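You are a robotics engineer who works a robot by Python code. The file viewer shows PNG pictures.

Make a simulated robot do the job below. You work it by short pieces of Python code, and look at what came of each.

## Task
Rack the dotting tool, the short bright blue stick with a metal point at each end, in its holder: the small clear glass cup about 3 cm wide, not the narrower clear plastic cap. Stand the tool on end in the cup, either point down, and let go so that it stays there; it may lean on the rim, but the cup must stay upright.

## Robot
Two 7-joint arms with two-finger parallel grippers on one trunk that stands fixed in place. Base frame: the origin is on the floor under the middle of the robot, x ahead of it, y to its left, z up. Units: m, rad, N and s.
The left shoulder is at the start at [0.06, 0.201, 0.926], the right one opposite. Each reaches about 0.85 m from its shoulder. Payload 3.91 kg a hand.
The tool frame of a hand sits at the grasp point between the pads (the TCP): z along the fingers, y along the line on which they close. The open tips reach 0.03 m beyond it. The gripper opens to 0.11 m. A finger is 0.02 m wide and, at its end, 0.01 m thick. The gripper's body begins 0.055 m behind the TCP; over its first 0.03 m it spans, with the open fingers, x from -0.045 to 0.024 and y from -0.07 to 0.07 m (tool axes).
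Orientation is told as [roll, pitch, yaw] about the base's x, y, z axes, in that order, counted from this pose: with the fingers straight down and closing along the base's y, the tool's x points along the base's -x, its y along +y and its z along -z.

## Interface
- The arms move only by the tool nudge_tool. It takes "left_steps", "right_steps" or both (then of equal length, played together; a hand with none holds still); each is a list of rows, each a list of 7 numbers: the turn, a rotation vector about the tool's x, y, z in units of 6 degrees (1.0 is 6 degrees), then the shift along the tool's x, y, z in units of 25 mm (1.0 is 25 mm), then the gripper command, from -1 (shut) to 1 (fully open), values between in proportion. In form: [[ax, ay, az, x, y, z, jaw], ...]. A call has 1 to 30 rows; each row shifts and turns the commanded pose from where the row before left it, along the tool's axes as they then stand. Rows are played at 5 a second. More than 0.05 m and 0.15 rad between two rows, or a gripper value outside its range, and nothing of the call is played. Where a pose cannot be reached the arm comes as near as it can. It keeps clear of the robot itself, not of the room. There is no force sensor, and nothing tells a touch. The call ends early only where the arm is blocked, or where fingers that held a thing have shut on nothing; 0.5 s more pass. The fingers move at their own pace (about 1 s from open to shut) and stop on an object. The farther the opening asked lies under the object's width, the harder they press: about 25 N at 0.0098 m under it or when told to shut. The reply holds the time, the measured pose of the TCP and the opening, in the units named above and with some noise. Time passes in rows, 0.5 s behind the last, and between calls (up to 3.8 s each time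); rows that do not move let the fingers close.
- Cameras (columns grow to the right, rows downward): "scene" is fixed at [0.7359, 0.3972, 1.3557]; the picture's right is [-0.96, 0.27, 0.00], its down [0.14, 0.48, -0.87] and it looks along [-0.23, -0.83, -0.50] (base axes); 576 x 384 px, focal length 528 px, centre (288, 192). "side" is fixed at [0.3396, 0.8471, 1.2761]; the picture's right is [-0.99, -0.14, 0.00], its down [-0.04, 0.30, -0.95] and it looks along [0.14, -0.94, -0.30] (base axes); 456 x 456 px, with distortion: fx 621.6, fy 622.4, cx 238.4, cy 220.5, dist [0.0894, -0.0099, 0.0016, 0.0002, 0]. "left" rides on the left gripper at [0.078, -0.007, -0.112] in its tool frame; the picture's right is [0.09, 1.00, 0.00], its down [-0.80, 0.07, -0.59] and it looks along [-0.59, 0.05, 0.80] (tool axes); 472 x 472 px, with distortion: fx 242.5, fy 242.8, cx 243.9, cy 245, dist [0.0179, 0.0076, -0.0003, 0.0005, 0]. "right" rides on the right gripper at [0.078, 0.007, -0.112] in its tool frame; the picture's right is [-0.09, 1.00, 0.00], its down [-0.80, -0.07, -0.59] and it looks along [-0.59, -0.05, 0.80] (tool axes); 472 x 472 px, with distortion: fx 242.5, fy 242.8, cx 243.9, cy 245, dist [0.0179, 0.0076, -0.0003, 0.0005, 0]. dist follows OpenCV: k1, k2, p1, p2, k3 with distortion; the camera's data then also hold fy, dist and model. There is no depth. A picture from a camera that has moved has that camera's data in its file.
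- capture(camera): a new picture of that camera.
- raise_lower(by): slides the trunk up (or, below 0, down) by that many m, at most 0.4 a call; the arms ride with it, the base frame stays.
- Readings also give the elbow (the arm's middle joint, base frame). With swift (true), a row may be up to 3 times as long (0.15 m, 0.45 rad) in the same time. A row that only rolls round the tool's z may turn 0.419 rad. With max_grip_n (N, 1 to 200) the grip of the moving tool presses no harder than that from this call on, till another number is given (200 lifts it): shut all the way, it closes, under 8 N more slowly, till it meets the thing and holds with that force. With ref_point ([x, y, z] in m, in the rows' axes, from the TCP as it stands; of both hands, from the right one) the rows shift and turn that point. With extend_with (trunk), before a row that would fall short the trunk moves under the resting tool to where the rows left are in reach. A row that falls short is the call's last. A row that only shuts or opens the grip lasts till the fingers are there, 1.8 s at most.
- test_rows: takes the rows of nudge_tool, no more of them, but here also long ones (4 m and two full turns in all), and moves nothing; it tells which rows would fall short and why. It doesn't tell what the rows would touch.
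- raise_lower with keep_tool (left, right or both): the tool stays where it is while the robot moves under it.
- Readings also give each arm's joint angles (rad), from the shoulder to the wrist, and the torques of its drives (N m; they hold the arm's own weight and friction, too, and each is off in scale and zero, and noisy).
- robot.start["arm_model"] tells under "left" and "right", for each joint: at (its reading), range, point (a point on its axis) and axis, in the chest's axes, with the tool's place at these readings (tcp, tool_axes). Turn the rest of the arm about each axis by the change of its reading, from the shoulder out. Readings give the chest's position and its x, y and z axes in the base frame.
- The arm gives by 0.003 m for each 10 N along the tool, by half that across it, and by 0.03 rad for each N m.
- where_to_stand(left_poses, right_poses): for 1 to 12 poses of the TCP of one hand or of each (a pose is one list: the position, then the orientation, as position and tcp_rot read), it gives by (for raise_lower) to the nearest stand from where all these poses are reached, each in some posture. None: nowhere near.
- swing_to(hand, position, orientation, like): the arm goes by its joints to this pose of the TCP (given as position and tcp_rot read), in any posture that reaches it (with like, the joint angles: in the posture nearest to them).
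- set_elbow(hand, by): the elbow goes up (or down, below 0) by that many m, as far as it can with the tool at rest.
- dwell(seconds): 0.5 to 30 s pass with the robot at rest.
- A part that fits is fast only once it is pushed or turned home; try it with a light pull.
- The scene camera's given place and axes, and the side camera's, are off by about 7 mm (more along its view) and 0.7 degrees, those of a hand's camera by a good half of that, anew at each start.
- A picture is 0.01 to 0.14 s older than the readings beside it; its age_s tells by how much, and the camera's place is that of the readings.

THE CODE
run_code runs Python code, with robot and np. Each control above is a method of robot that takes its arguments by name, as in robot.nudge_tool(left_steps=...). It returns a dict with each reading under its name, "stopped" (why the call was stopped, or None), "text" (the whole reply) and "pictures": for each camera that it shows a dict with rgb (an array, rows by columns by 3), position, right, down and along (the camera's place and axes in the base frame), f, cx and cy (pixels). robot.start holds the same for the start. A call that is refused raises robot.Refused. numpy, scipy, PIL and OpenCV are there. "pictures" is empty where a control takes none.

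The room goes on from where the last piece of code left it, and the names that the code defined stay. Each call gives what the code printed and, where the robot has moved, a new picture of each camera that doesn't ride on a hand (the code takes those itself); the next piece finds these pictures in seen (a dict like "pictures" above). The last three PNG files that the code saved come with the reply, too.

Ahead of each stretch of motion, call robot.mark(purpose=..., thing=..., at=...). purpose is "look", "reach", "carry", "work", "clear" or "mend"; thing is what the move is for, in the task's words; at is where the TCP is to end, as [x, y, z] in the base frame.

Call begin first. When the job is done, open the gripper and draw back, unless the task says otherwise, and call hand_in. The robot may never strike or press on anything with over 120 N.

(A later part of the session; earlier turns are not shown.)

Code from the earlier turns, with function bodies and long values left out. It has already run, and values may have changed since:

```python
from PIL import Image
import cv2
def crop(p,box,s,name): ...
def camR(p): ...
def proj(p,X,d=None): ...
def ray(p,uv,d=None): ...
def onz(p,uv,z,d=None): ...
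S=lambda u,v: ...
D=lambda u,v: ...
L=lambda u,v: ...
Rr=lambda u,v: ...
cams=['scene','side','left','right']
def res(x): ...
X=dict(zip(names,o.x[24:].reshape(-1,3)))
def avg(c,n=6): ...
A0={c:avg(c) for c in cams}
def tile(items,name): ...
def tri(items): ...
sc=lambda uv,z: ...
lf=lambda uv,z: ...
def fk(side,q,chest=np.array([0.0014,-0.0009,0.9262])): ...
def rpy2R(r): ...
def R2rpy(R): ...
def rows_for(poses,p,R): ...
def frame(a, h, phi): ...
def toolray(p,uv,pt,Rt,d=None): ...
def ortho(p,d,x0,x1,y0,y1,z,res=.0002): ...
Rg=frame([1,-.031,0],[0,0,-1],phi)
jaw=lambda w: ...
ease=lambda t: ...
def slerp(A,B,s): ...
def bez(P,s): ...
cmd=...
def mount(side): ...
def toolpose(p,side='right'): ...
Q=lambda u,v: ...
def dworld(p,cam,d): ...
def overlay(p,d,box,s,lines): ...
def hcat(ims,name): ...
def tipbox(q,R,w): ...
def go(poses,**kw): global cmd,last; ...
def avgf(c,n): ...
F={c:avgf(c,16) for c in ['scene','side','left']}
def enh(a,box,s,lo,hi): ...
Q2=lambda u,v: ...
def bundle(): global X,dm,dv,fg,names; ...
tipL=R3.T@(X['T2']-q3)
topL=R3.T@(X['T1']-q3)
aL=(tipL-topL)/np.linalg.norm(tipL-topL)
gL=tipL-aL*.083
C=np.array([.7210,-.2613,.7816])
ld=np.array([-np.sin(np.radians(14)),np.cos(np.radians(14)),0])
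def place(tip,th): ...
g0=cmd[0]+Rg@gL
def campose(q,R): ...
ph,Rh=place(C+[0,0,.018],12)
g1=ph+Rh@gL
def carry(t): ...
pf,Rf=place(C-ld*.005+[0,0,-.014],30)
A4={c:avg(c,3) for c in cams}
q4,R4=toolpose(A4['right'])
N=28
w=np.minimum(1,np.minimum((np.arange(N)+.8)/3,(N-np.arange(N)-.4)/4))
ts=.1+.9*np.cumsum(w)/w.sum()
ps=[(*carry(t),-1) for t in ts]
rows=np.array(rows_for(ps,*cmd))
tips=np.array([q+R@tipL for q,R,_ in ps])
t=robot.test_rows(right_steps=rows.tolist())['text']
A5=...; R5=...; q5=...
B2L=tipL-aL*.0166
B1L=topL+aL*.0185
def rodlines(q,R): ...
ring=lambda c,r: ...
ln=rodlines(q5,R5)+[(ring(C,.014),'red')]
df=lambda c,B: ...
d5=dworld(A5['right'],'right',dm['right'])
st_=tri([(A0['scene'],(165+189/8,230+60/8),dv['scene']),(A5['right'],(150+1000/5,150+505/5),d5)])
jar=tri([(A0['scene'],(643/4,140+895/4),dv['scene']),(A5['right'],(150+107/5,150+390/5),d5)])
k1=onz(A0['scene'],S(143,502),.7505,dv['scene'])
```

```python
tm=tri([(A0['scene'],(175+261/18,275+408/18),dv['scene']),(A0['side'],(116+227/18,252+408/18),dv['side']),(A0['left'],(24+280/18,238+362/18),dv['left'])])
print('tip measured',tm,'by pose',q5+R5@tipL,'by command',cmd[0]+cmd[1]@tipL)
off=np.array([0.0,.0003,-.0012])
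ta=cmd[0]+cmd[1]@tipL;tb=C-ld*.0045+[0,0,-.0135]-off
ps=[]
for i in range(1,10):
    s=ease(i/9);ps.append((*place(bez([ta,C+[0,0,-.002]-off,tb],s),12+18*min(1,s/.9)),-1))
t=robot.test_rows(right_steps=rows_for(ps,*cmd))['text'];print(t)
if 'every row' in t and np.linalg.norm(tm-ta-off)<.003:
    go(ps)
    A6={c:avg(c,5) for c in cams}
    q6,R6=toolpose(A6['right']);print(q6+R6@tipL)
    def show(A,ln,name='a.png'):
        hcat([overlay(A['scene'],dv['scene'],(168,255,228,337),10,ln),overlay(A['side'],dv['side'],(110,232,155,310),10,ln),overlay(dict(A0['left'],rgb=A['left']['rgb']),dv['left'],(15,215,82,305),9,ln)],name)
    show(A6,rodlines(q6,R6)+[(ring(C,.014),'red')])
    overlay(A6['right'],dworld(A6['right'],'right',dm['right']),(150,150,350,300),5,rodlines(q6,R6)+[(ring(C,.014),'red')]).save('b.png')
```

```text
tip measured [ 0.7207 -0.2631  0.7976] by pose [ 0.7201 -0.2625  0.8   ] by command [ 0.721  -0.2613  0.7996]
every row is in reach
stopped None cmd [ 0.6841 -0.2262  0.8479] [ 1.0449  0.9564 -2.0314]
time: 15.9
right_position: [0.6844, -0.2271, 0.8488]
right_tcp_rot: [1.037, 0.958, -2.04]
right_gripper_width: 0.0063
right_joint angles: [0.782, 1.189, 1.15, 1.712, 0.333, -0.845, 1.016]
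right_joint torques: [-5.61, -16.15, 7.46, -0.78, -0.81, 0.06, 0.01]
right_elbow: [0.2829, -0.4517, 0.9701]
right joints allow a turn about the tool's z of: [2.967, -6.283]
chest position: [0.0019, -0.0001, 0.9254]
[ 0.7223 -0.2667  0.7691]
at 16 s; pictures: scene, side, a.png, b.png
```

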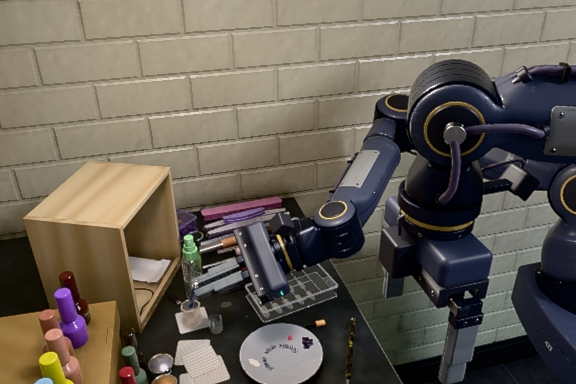

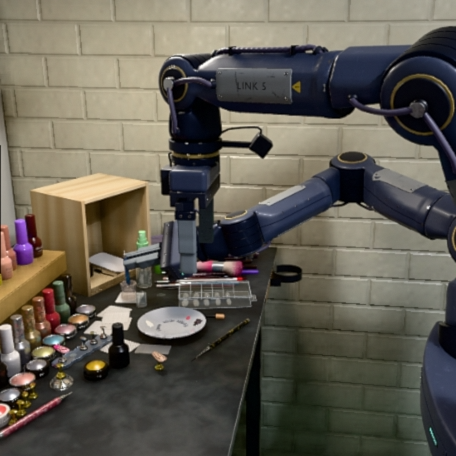

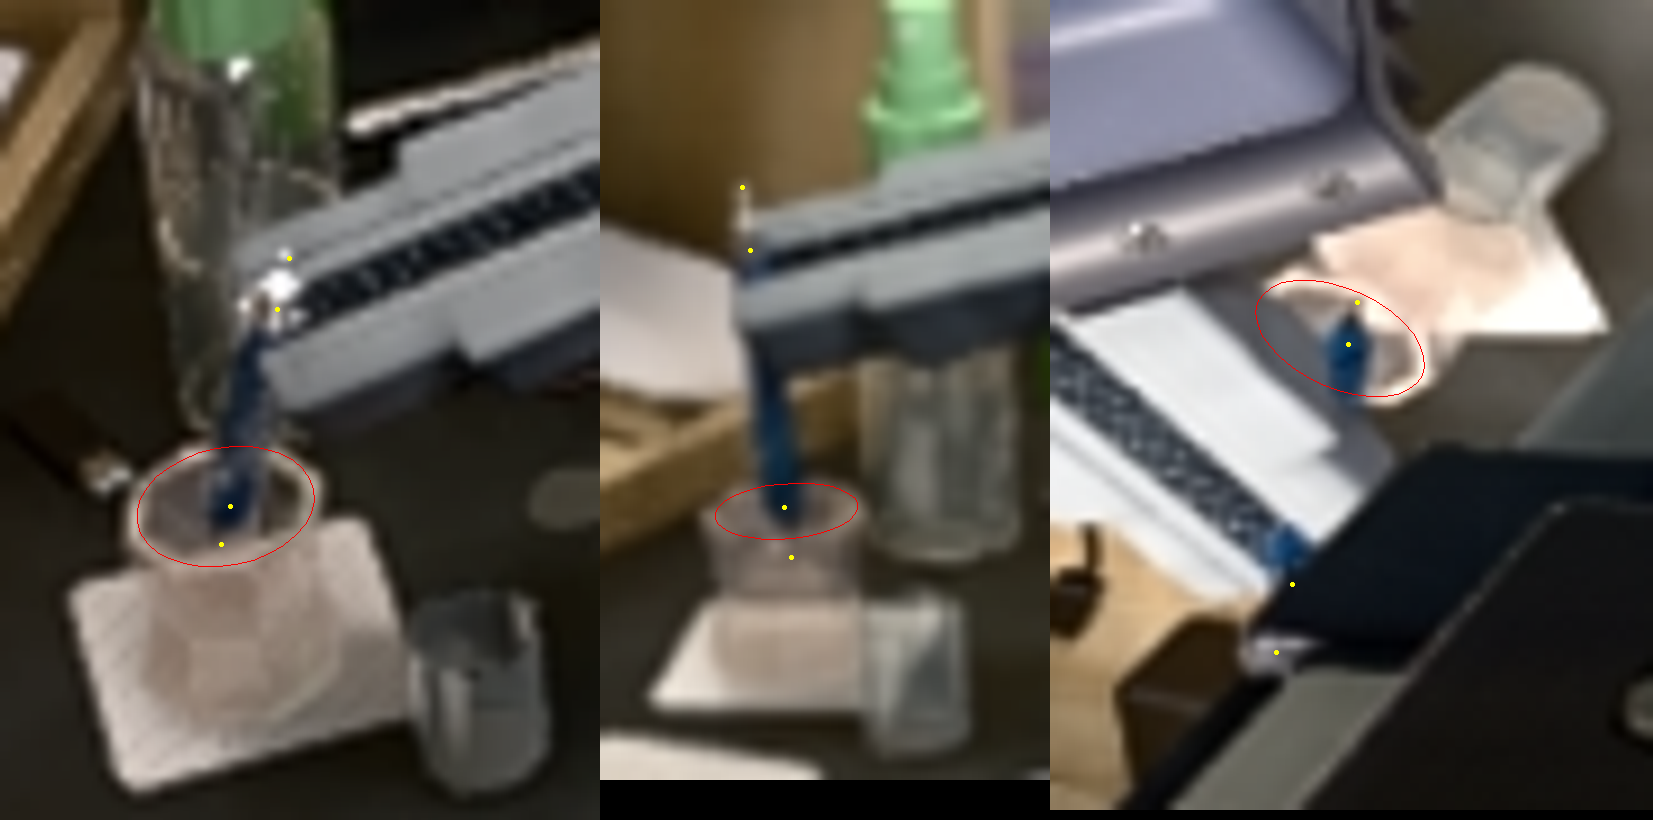

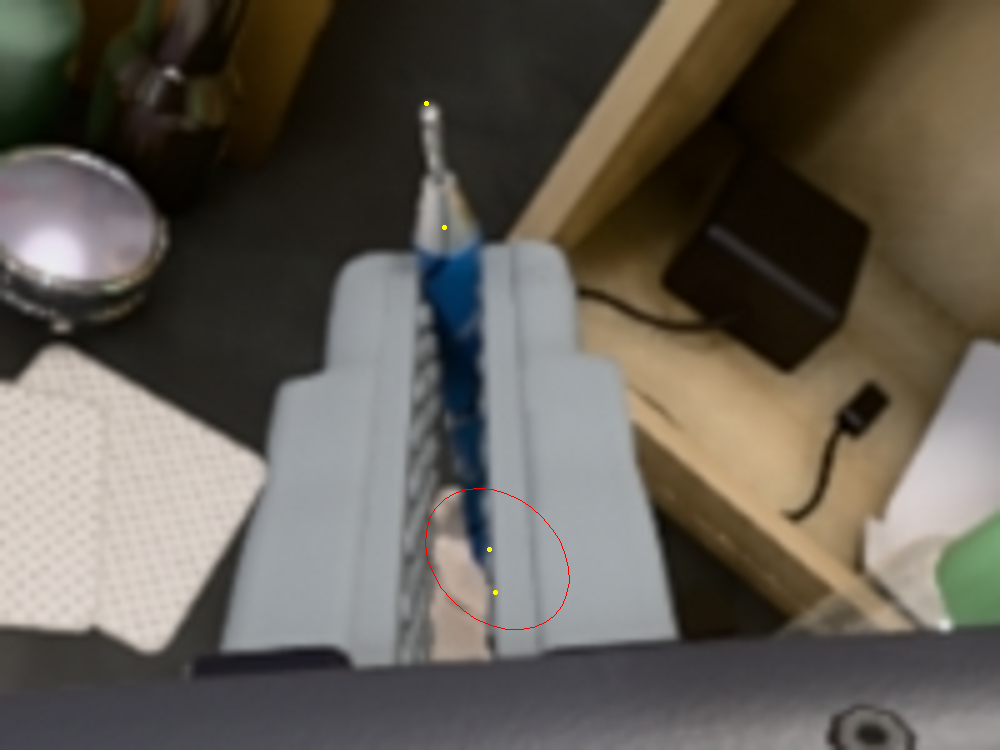

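```python
pc=cmd[0]+cmd[1]@np.array([0,0,-.10])+np.array([0,0,.04])
robot.mark(purpose='clear',thing='dotting tool',at=[float(v) for v in pc])
go([(cmd[0],cmd[1],jaw(w)) for w in(.013,.017)])
A7={c:avg(c,4) for c in cams}
q7,R7=toolpose(A7['right']);print(q7+R7@tipL)
show(A7,rodlines(q6,R6)+[(ring(C,.014),'red')])
overlay(A7['right'],dworld(A7['right'],'right',dm['right']),(150,150,350,300),5,rodlines(q7,R7)+[(ring(C,.014),'red')]).save('b.png')
```

```text
stopped None cmd [ 0.6841 -0.2262  0.8479] [ 1.0449  0.9564 -2.0314]
time: 16.9
right_position: [0.6836, -0.2263, 0.8473]
right_tcp_rot: [1.048, 0.958, -2.031]
right_gripper_width: 0.0174
right_joint angles: [0.785, 1.194, 1.15, 1.714, 0.318, -0.846, 1.021]
right_joint torques: [-5.38, -16.89, 7.56, -0.44, -0.74, 0.06, -0.01]
right_elbow: [0.2787, -0.4503, 0.9672]
right joints allow a turn about the tool's z of: [2.967, -6.283]
chest position: [0.0019, -0.0001, 0.9254]
[ 0.7225 -0.2672  0.7695]
at 17 s; pictures: scene, side, a.png, b.png
```

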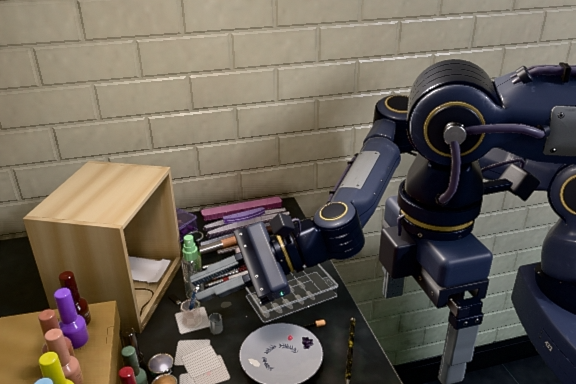

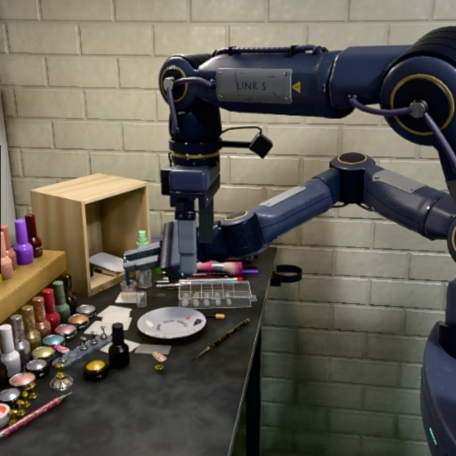

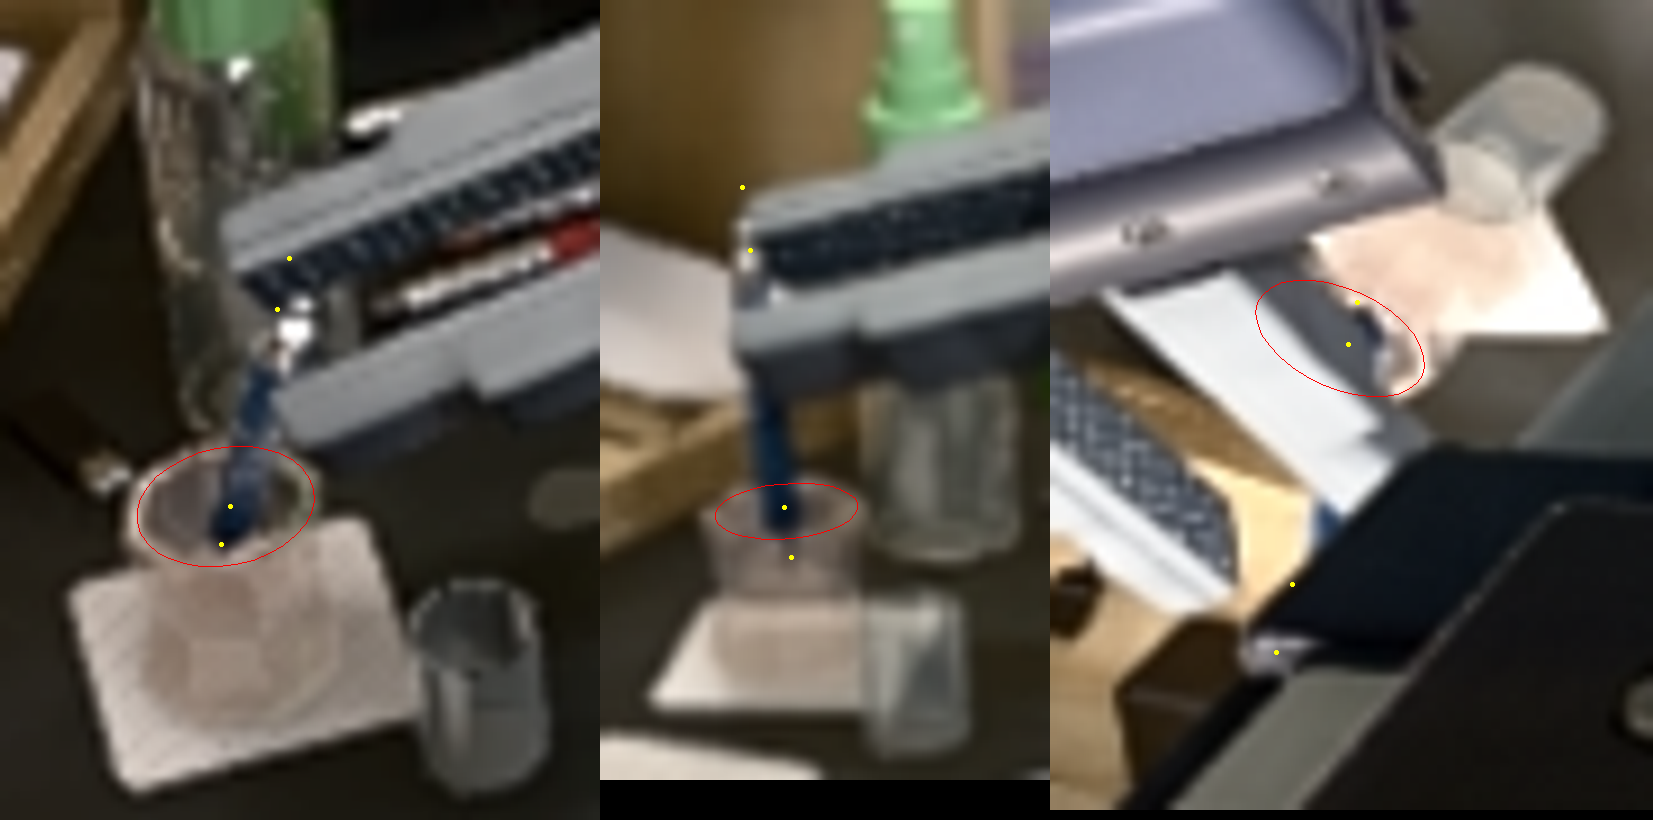

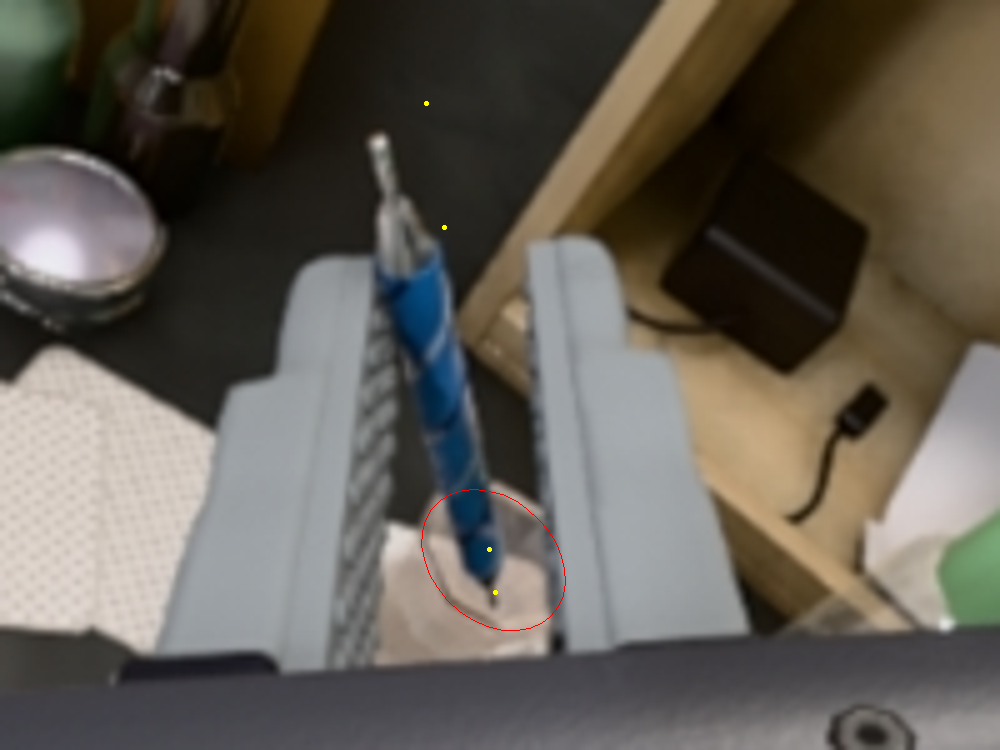

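```python
H=lambda u,v:(150+u/5,150+v/5)
d7=dworld(A7['right'],'right',dm['right'])
top=tri([(A7['right'],H(378,138),d7),(A7['scene'],(168+30.3,255+30.5),dv['scene']),(A7['side'],(110+14.5,232+22.2),dv['side'])])
c,v=ray(A7['right'],H(494,604),d7);b=(top-c)@v;tip=c+v*(b+np.sqrt(.116**2-((top-c)@(top-c)-b*b)))
print(top,tip,tip-C,np.degrees(np.arccos((top-tip)[2]/.116)))
go([(cmd[0],cmd[1],jaw(w)) for w in np.arange(.0205,.0385,.0035)])
A8={c:avg(c,4) for c in cams}
show(A8,[(ring(C,.014),'red')])
overlay(A8['right'],dworld(A8['right'],'right',dm['right']),(150,150,350,300),5,[(ring(C,.014),'red')]).save('b.png')
```

```text
[ 0.7082 -0.2085  0.8631] [ 0.7229 -0.2689  0.7651] [ 0.0019 -0.0076 -0.0165] 32.41522671821558
stopped None cmd [ 0.6841 -0.2262  0.8479] [ 1.0449  0.9564 -2.0314]
time: 18.3
right_position: [0.6837, -0.2262, 0.8475]
right_tcp_rot: [1.037, 0.954, -2.039]
right_gripper_width: 0.0382
right_joint angles: [0.782, 1.189, 1.148, 1.712, 0.332, -0.845, 1.016]
right_joint torques: [-5.52, -16.69, 7.6, -0.8, -0.73, 0.04, 0.05]
right_elbow: [0.2828, -0.4536, 0.971]
right joints allow a turn about the tool's z of: [2.967, -6.283]
chest position: [0.0019, -0.0001, 0.9254]
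at 18 s; pictures: scene, side, a.png, b.png
```

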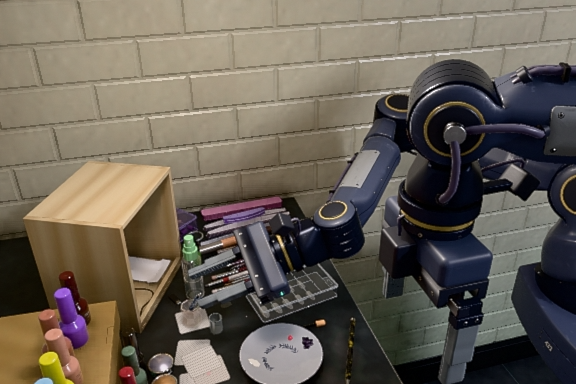

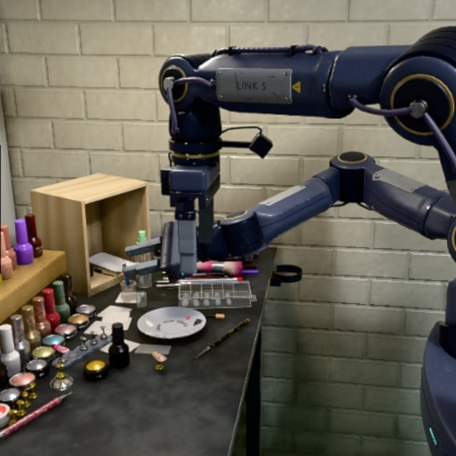

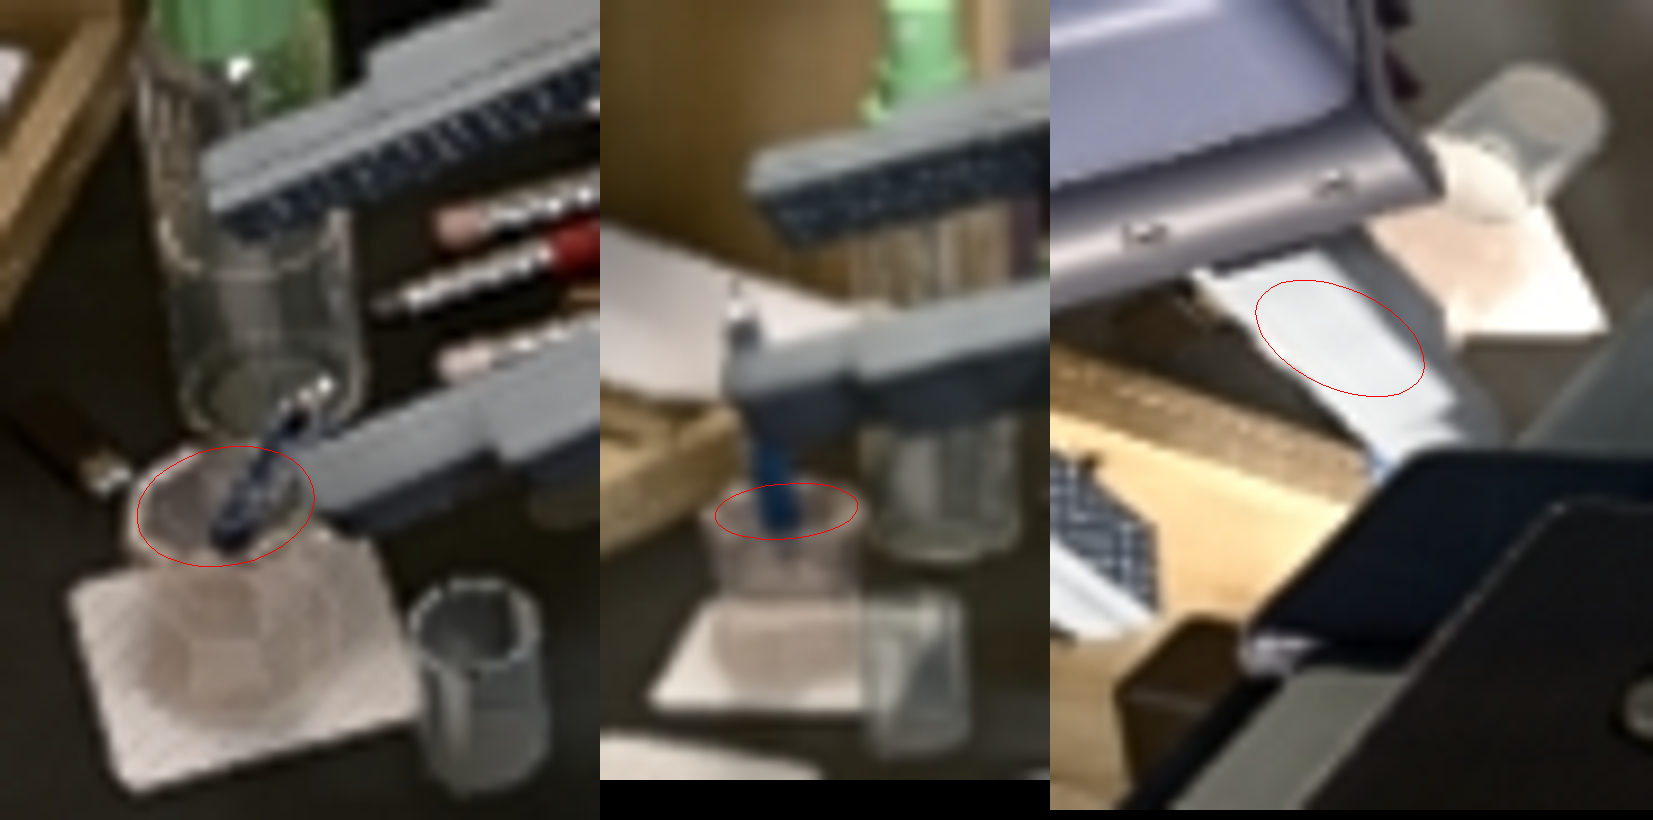

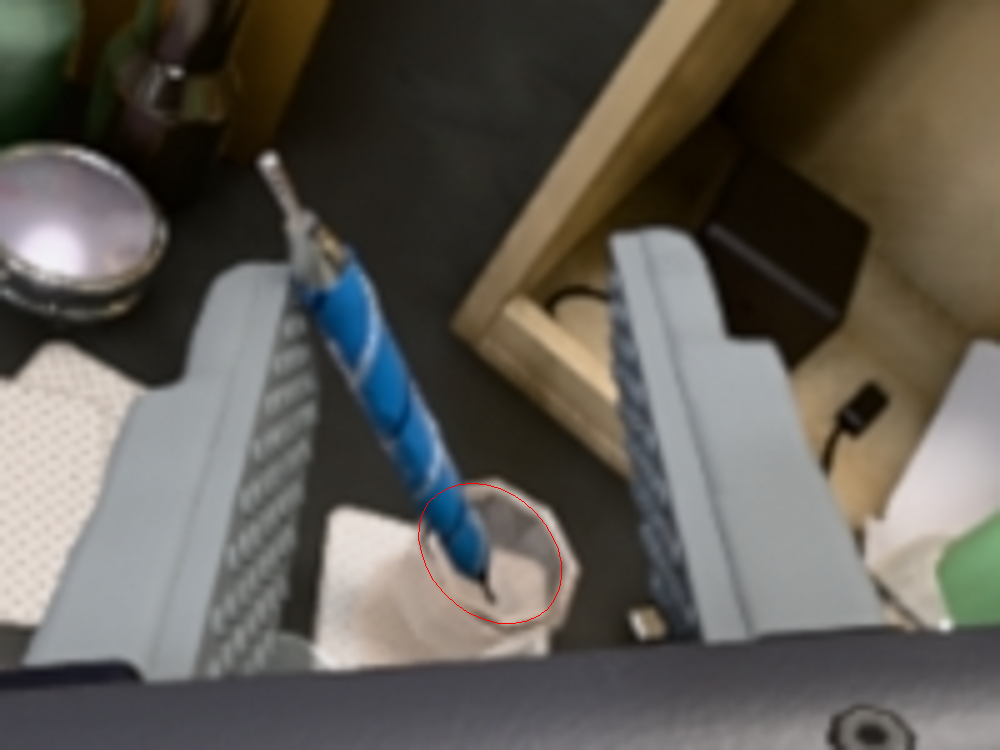

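```python
go([(cmd[0],cmd[1],jaw(w)) for w in np.arange(.0415,.0595,.0035)])
A9={c:avg(c,4) for c in cams}
show(A9,[(ring(C,.014),'red')])
overlay(A9['right'],dworld(A9['right'],'right',dm['right']),(150,150,350,300),5,[]).save('b.png')
```

```text
stopped None cmd [ 0.6841 -0.2262  0.8479] [ 1.0449  0.9564 -2.0314]
time: 19.7
right_position: [0.6838, -0.2264, 0.8476]
right_tcp_rot: [1.039, 0.957, -2.039]
right_gripper_width: 0.0591
right_joint angles: [0.782, 1.189, 1.148, 1.712, 0.33, -0.843, 1.018]
right_joint torques: [-6.0, -15.91, 7.41, -0.99, -0.81, -0.01, 0.03]
right_elbow: [0.2832, -0.4505, 0.9678]
right joints allow a turn about the tool's z of: [2.967, -6.283]
chest position: [0.0019, -0.0001, 0.9254]
at 20 s; pictures: scene, side, a.png, b.png
```

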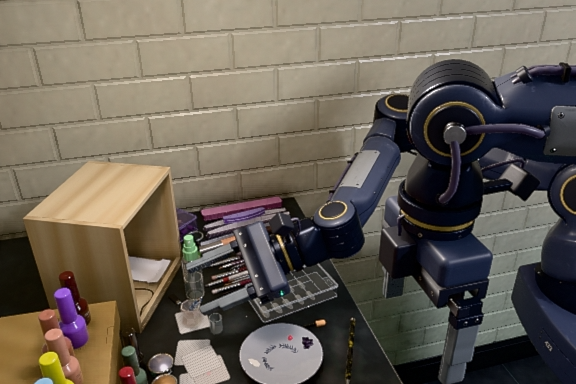

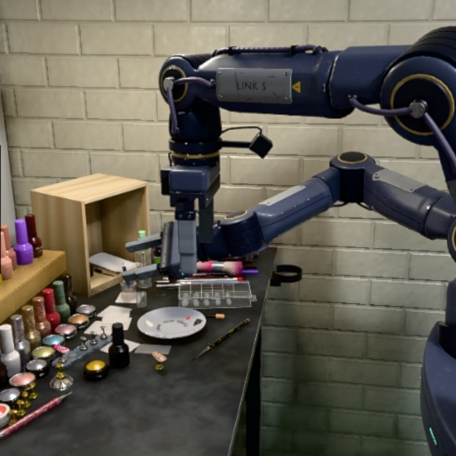

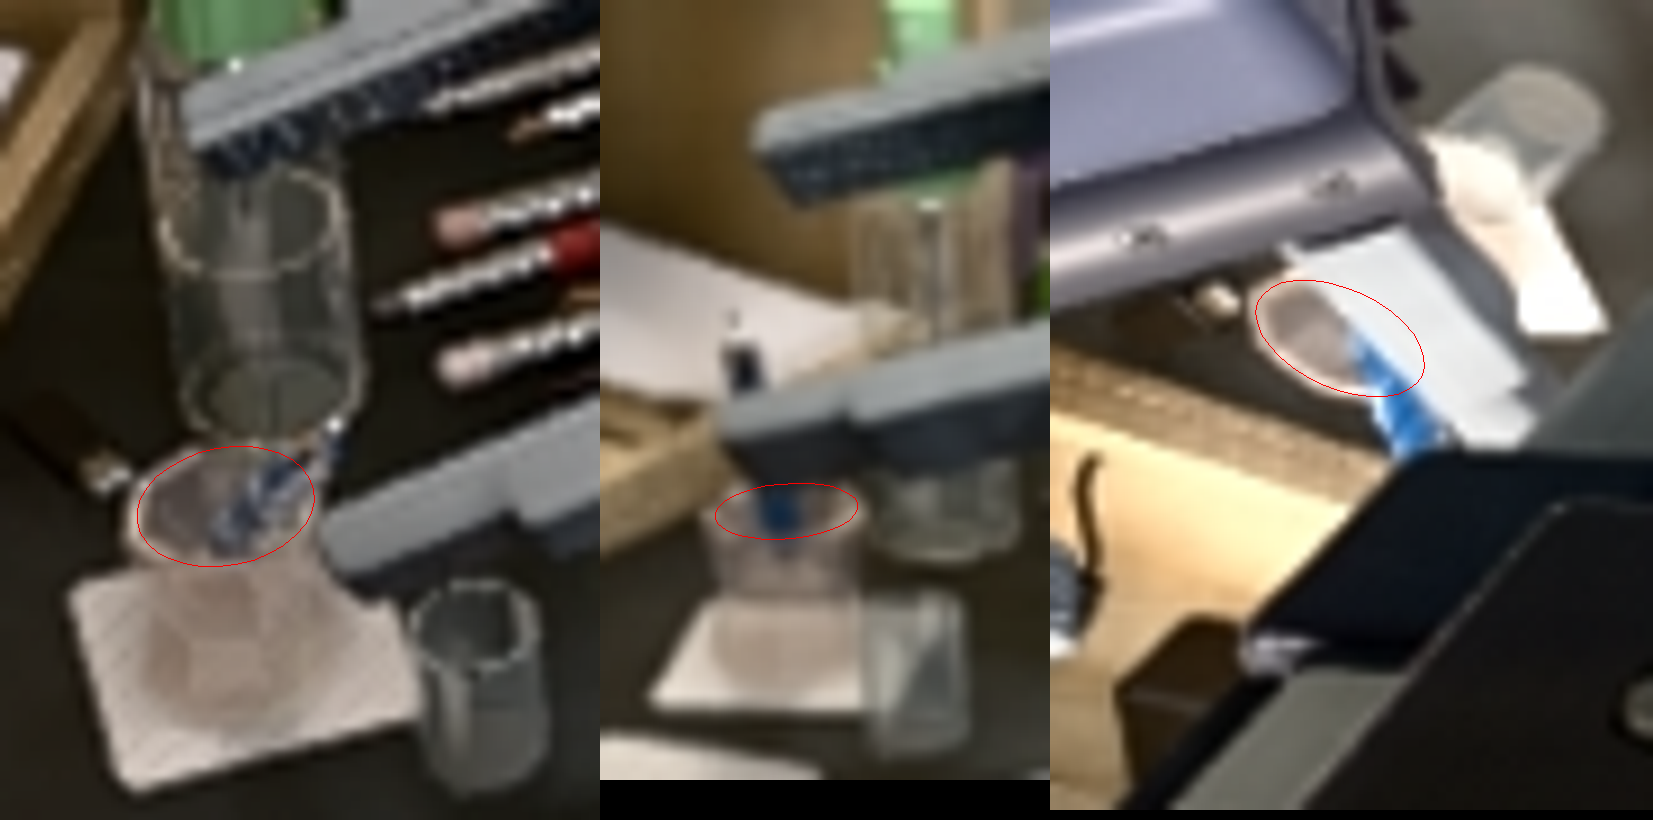

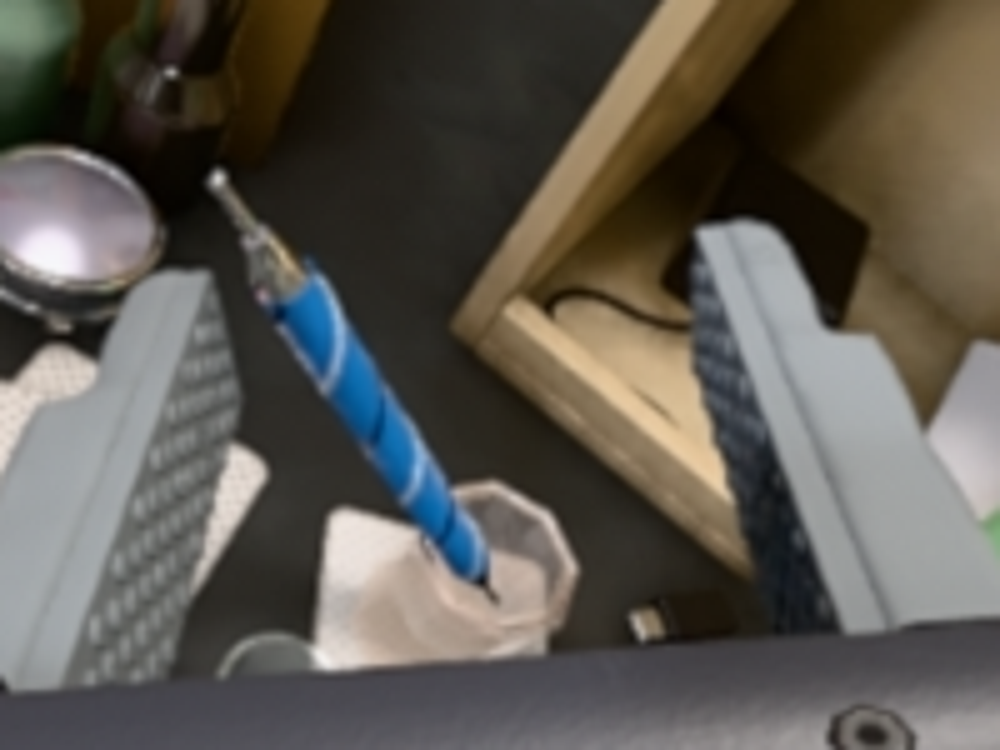

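```python
A9['right']=avg('right',12);Fr=avgf('right',12)
d9=dworld(A9['right'],'right',dm['right'])
top=tri([(A9['right'],H(216,176),d9),(A9['scene'],(168+33.5,255+42.5),dv['scene']),(A9['side'],(110+13.3,232+31.7),dv['side'])])
c,v=ray(A9['right'],H(497,603),d9);b=(top-c)@v;tip=c+v*(b+np.sqrt(.116**2-((top-c)@(top-c)-b*b)))
print(top,tip,tip-C,np.degrees(np.arccos((top-tip)[2]/.116)))
hcat([enh(Fr,(212,240,272,286),14,120,200),enh(Fr,(212,240,272,286),14,50,160)],'a.png')
pp=dict(A9['right'],rgb=np.clip((Fr-100)/100*255,0,255).astype('u1'));ims=[]
for z in [C[2],.770,.765,.760]:
    im=ortho(pp,d9,C[0]-.02,C[0]+.01999,C[1]-.02,C[1]+.01999,z,.0001).copy()
    for rr in(5,10,15): cv2.circle(im,(200,200),rr*10,(0,200,255),1)
    ims.append(im)
Image.fromarray(np.hstack(ims)).save('b.png')
```

```text
[ 0.7065 -0.195   0.8503] [ 0.723  -0.2708  0.764 ] [ 0.002  -0.0095 -0.0176] 41.96558310393413
at 20 s; pictures: a.png, b.png
```

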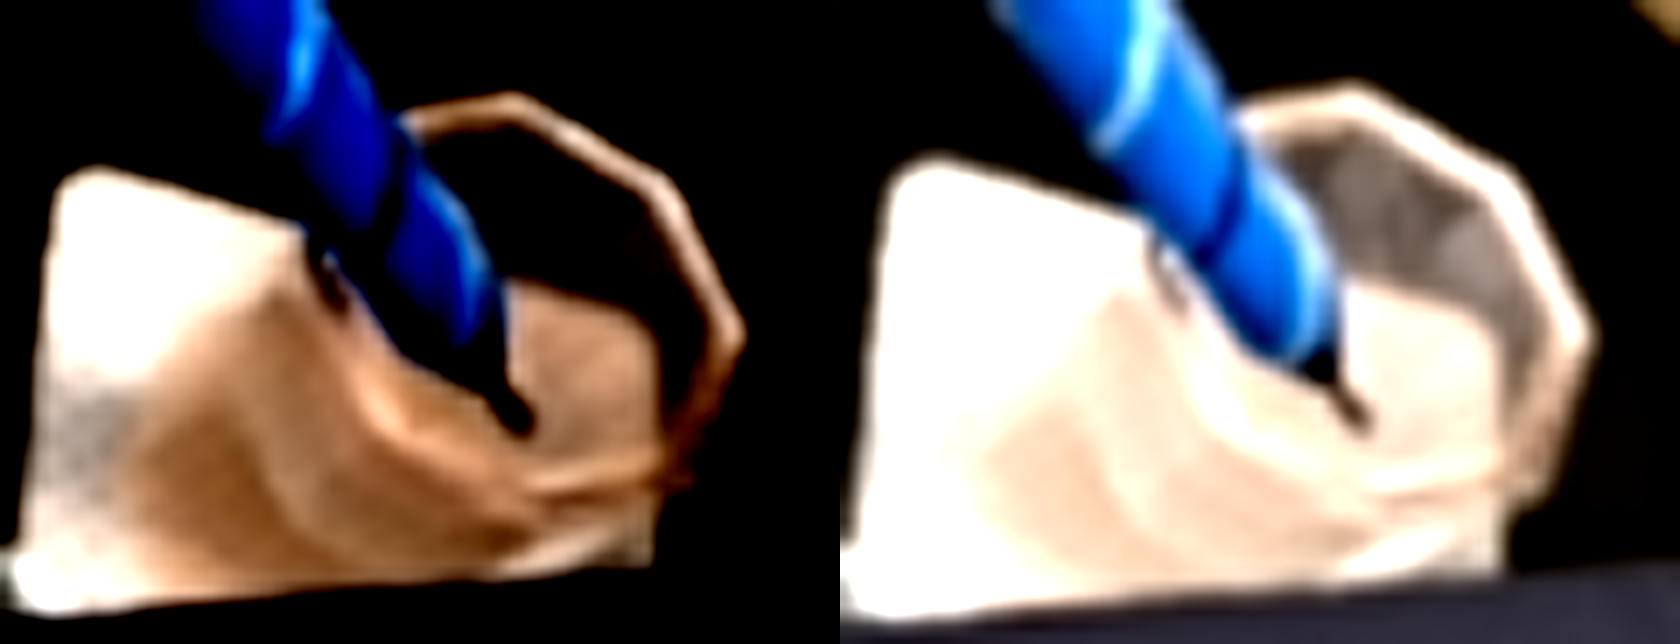

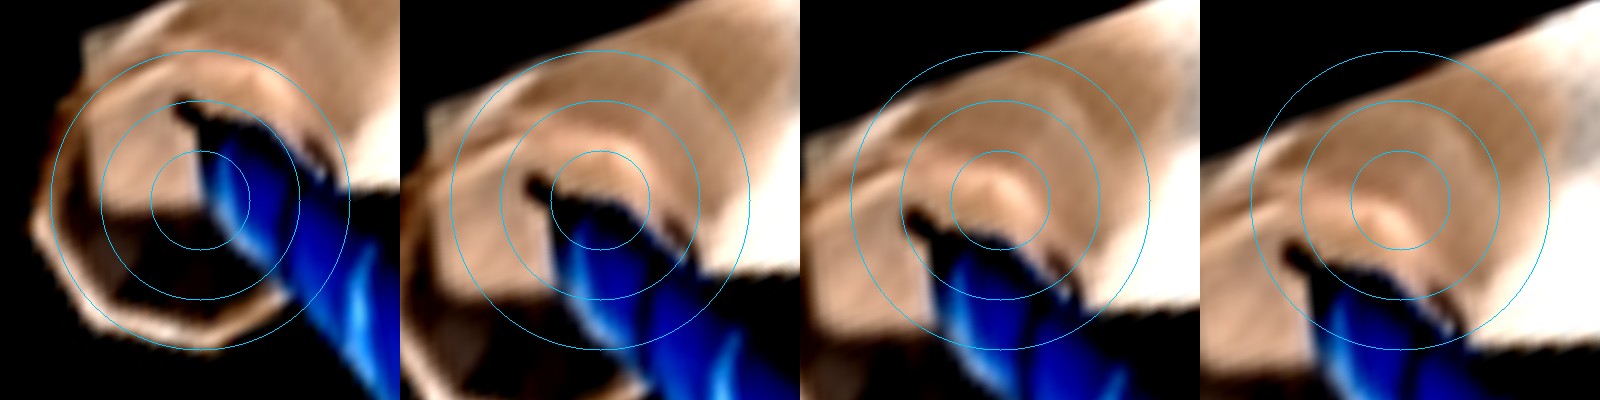

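```python
p0,Rc=cmd[0].copy(),cmd[1].copy()
ps=[(bez([p0,p0+Rc@np.array([0,0,-.04]),p0+Rc@np.array([0,0,-.08]),pc],ease(i/8)),Rc,jaw(.059)+(1-jaw(.059))*i/8) for i in range(1,9)]
ps[-1]=(ps[-1][0],Rc,1.0)
t=robot.test_rows(right_steps=rows_for(ps,*cmd))['text'];print(t)
if 'every row' in t:
    go(ps)
    A10={c:avg(c,4) for c in cams}
    ln=[(ring(C,.014),'red'),([top],'yellow'),([tip],'yellow')]
    show(A10,ln)
    overlay(A10['right'],dworld(A10['right'],'right',dm['right']),(130,110,350,290),5,ln[1:]).save('b.png')
    tile([(A0['scene'],(100,190,370,384),3),(A10['scene'],(100,190,370,384),3)],'c.png')
```

```text
every row is in reach
stopped None cmd [ 0.5884 -0.2245  0.9168] [ 1.0449  0.9564 -2.0314]
time: 21.9
right_position: [0.588, -0.2255, 0.9187]
right_tcp_rot: [1.045, 0.954, -2.033]
right_gripper_width: 0.11
right_joint angles: [0.942, 0.944, 1.321, 2.063, 0.511, -0.981, 1.051]
right_joint torques: [-4.85, -13.72, 6.72, -1.82, -0.94, -0.16, 0.05]
right_elbow: [0.2221, -0.4755, 1.0348]
right joints allow a turn about the tool's z of: [3.142, -6.283]
chest position: [0.0016, -0.0001, 0.9252]
at 22 s; pictures: scene, side, a.png, b.png, c.png
```

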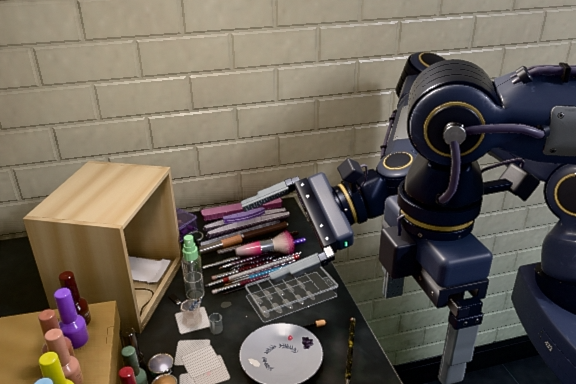

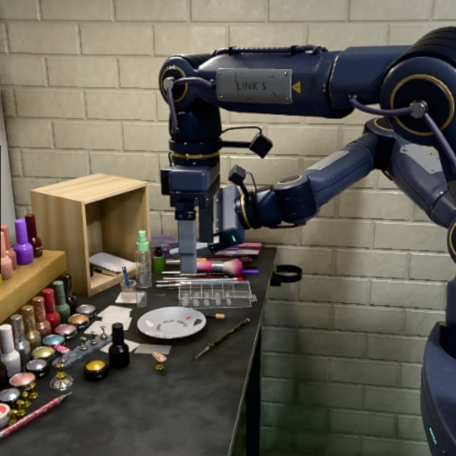

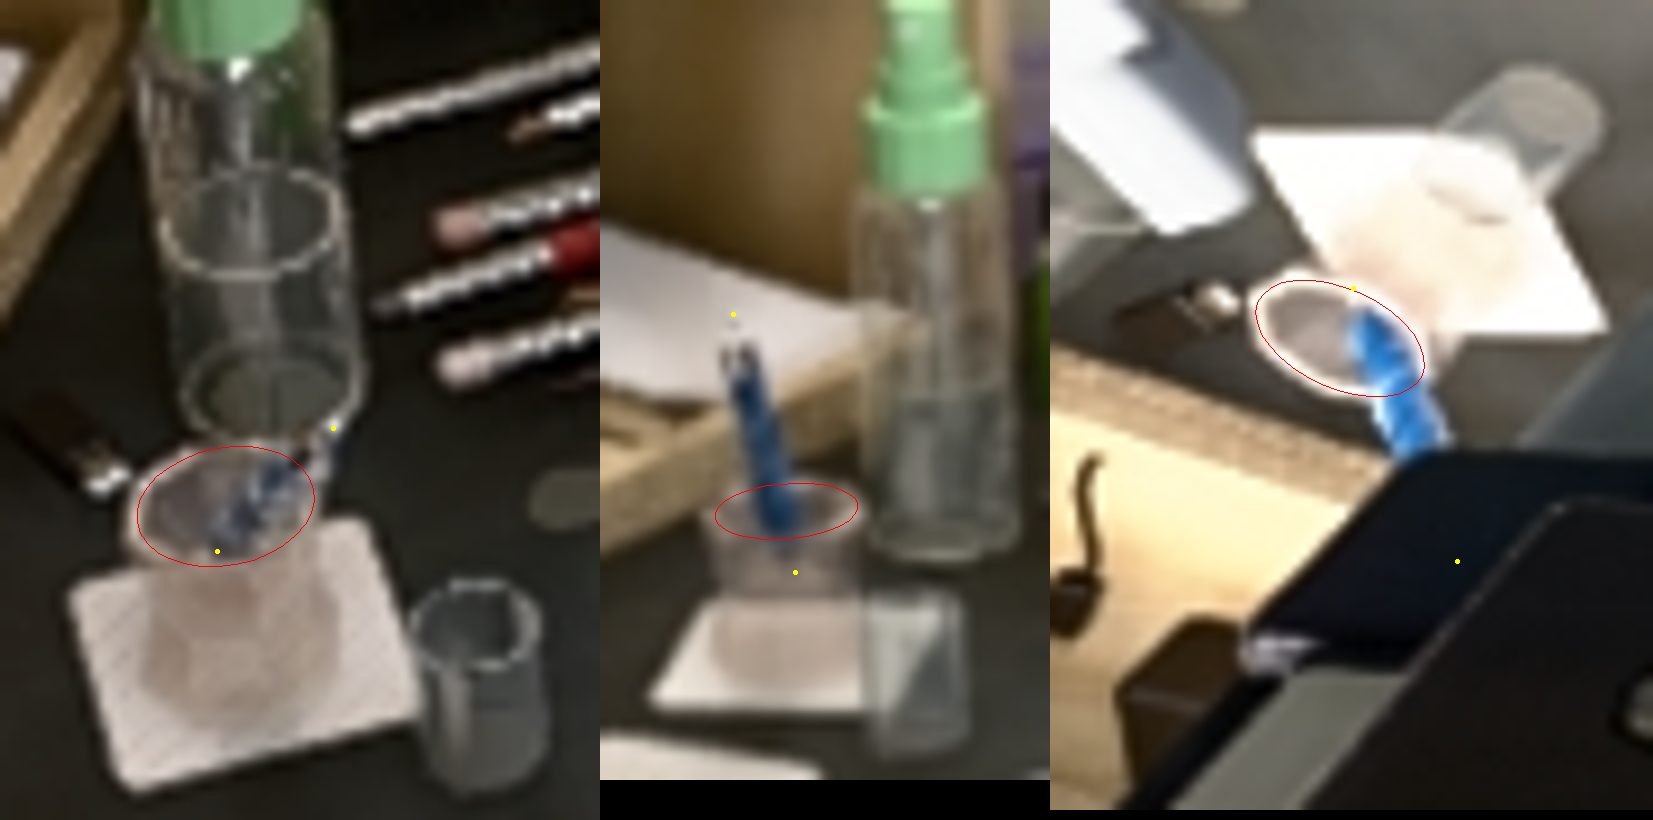

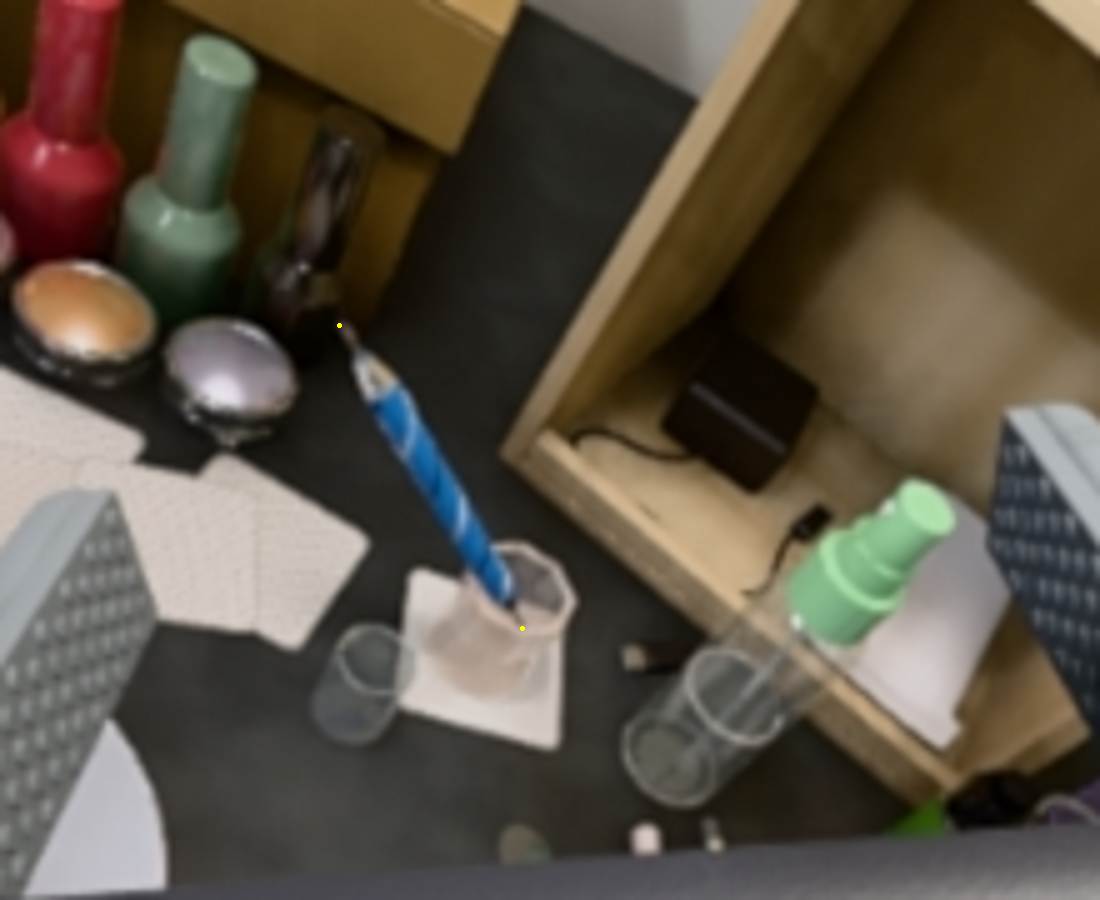

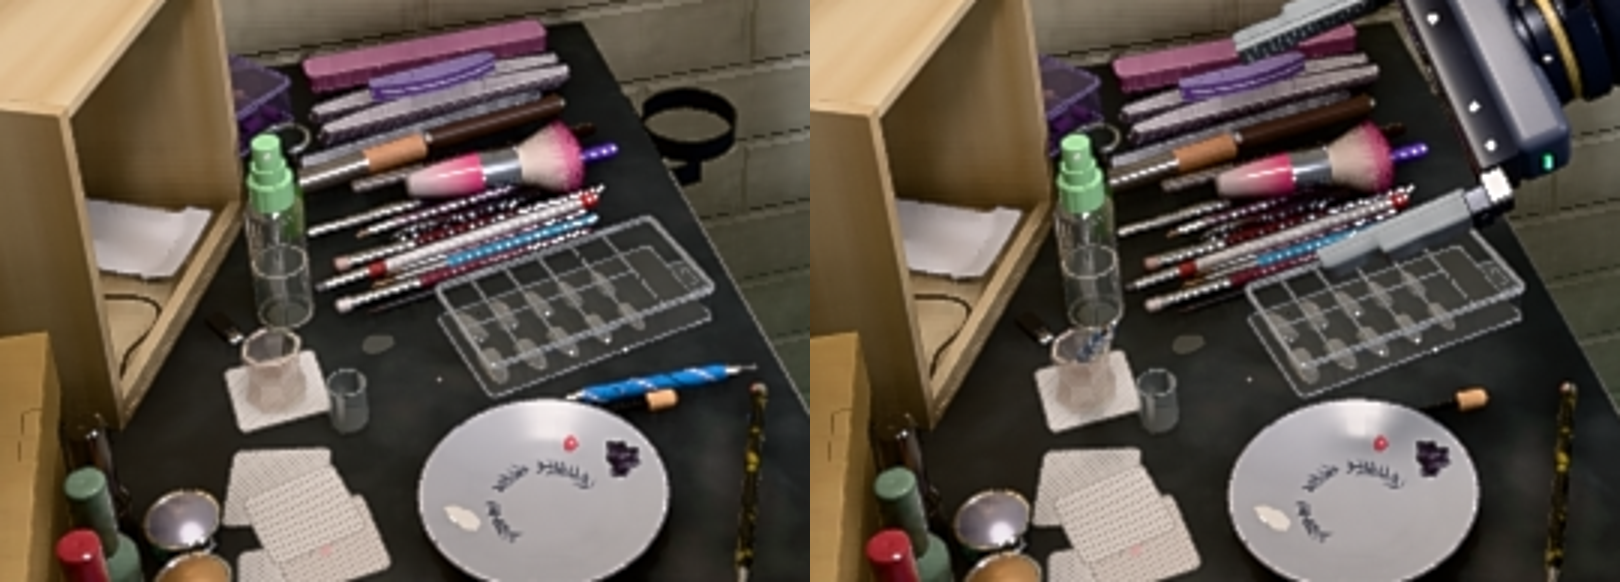

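```python
robot.dwell(seconds=3)
A11={c:avg(c,4) for c in ['right','side']}
tile([(A10['right'],(185,165,260,265),7),(A11['right'],(185,165,260,265),7)],'a.png')
for A in(A10,A11):
    a=A['right']['rgb'][165:265,185:260].astype(float);m=np.clip(a[...,2]-a[...,0]-40,0,None);yy,xx=np.indices(m.shape);print((m*xx).sum()/m.sum(),(m*yy).sum()/m.sum())
```

```text
32.48929038122834 41.69274473041305
32.45194674704848 41.59849284099472
at 25 s; pictures: scene, side, a.png
```

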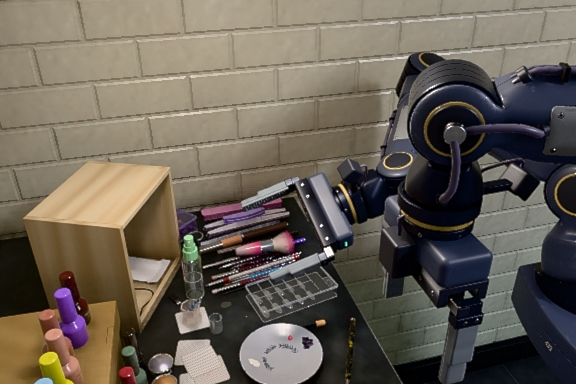

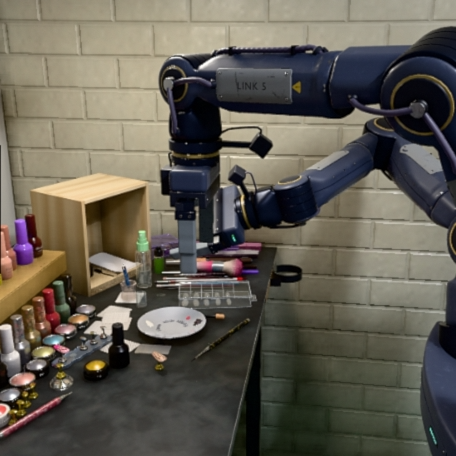

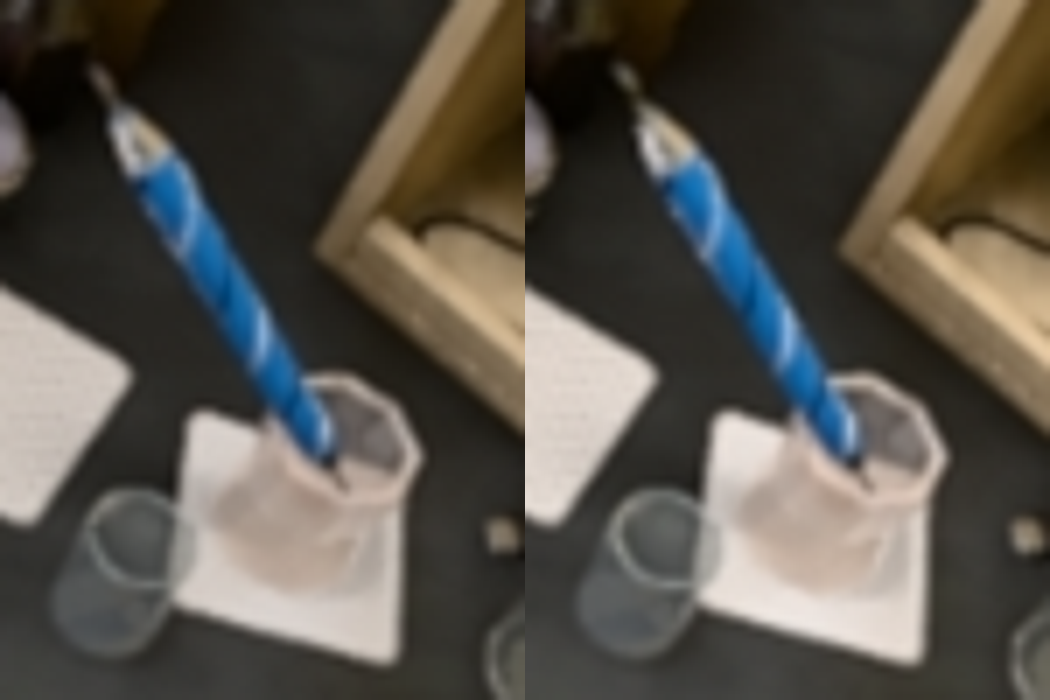

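Request:
hand_in()

```text
Handed in.
```

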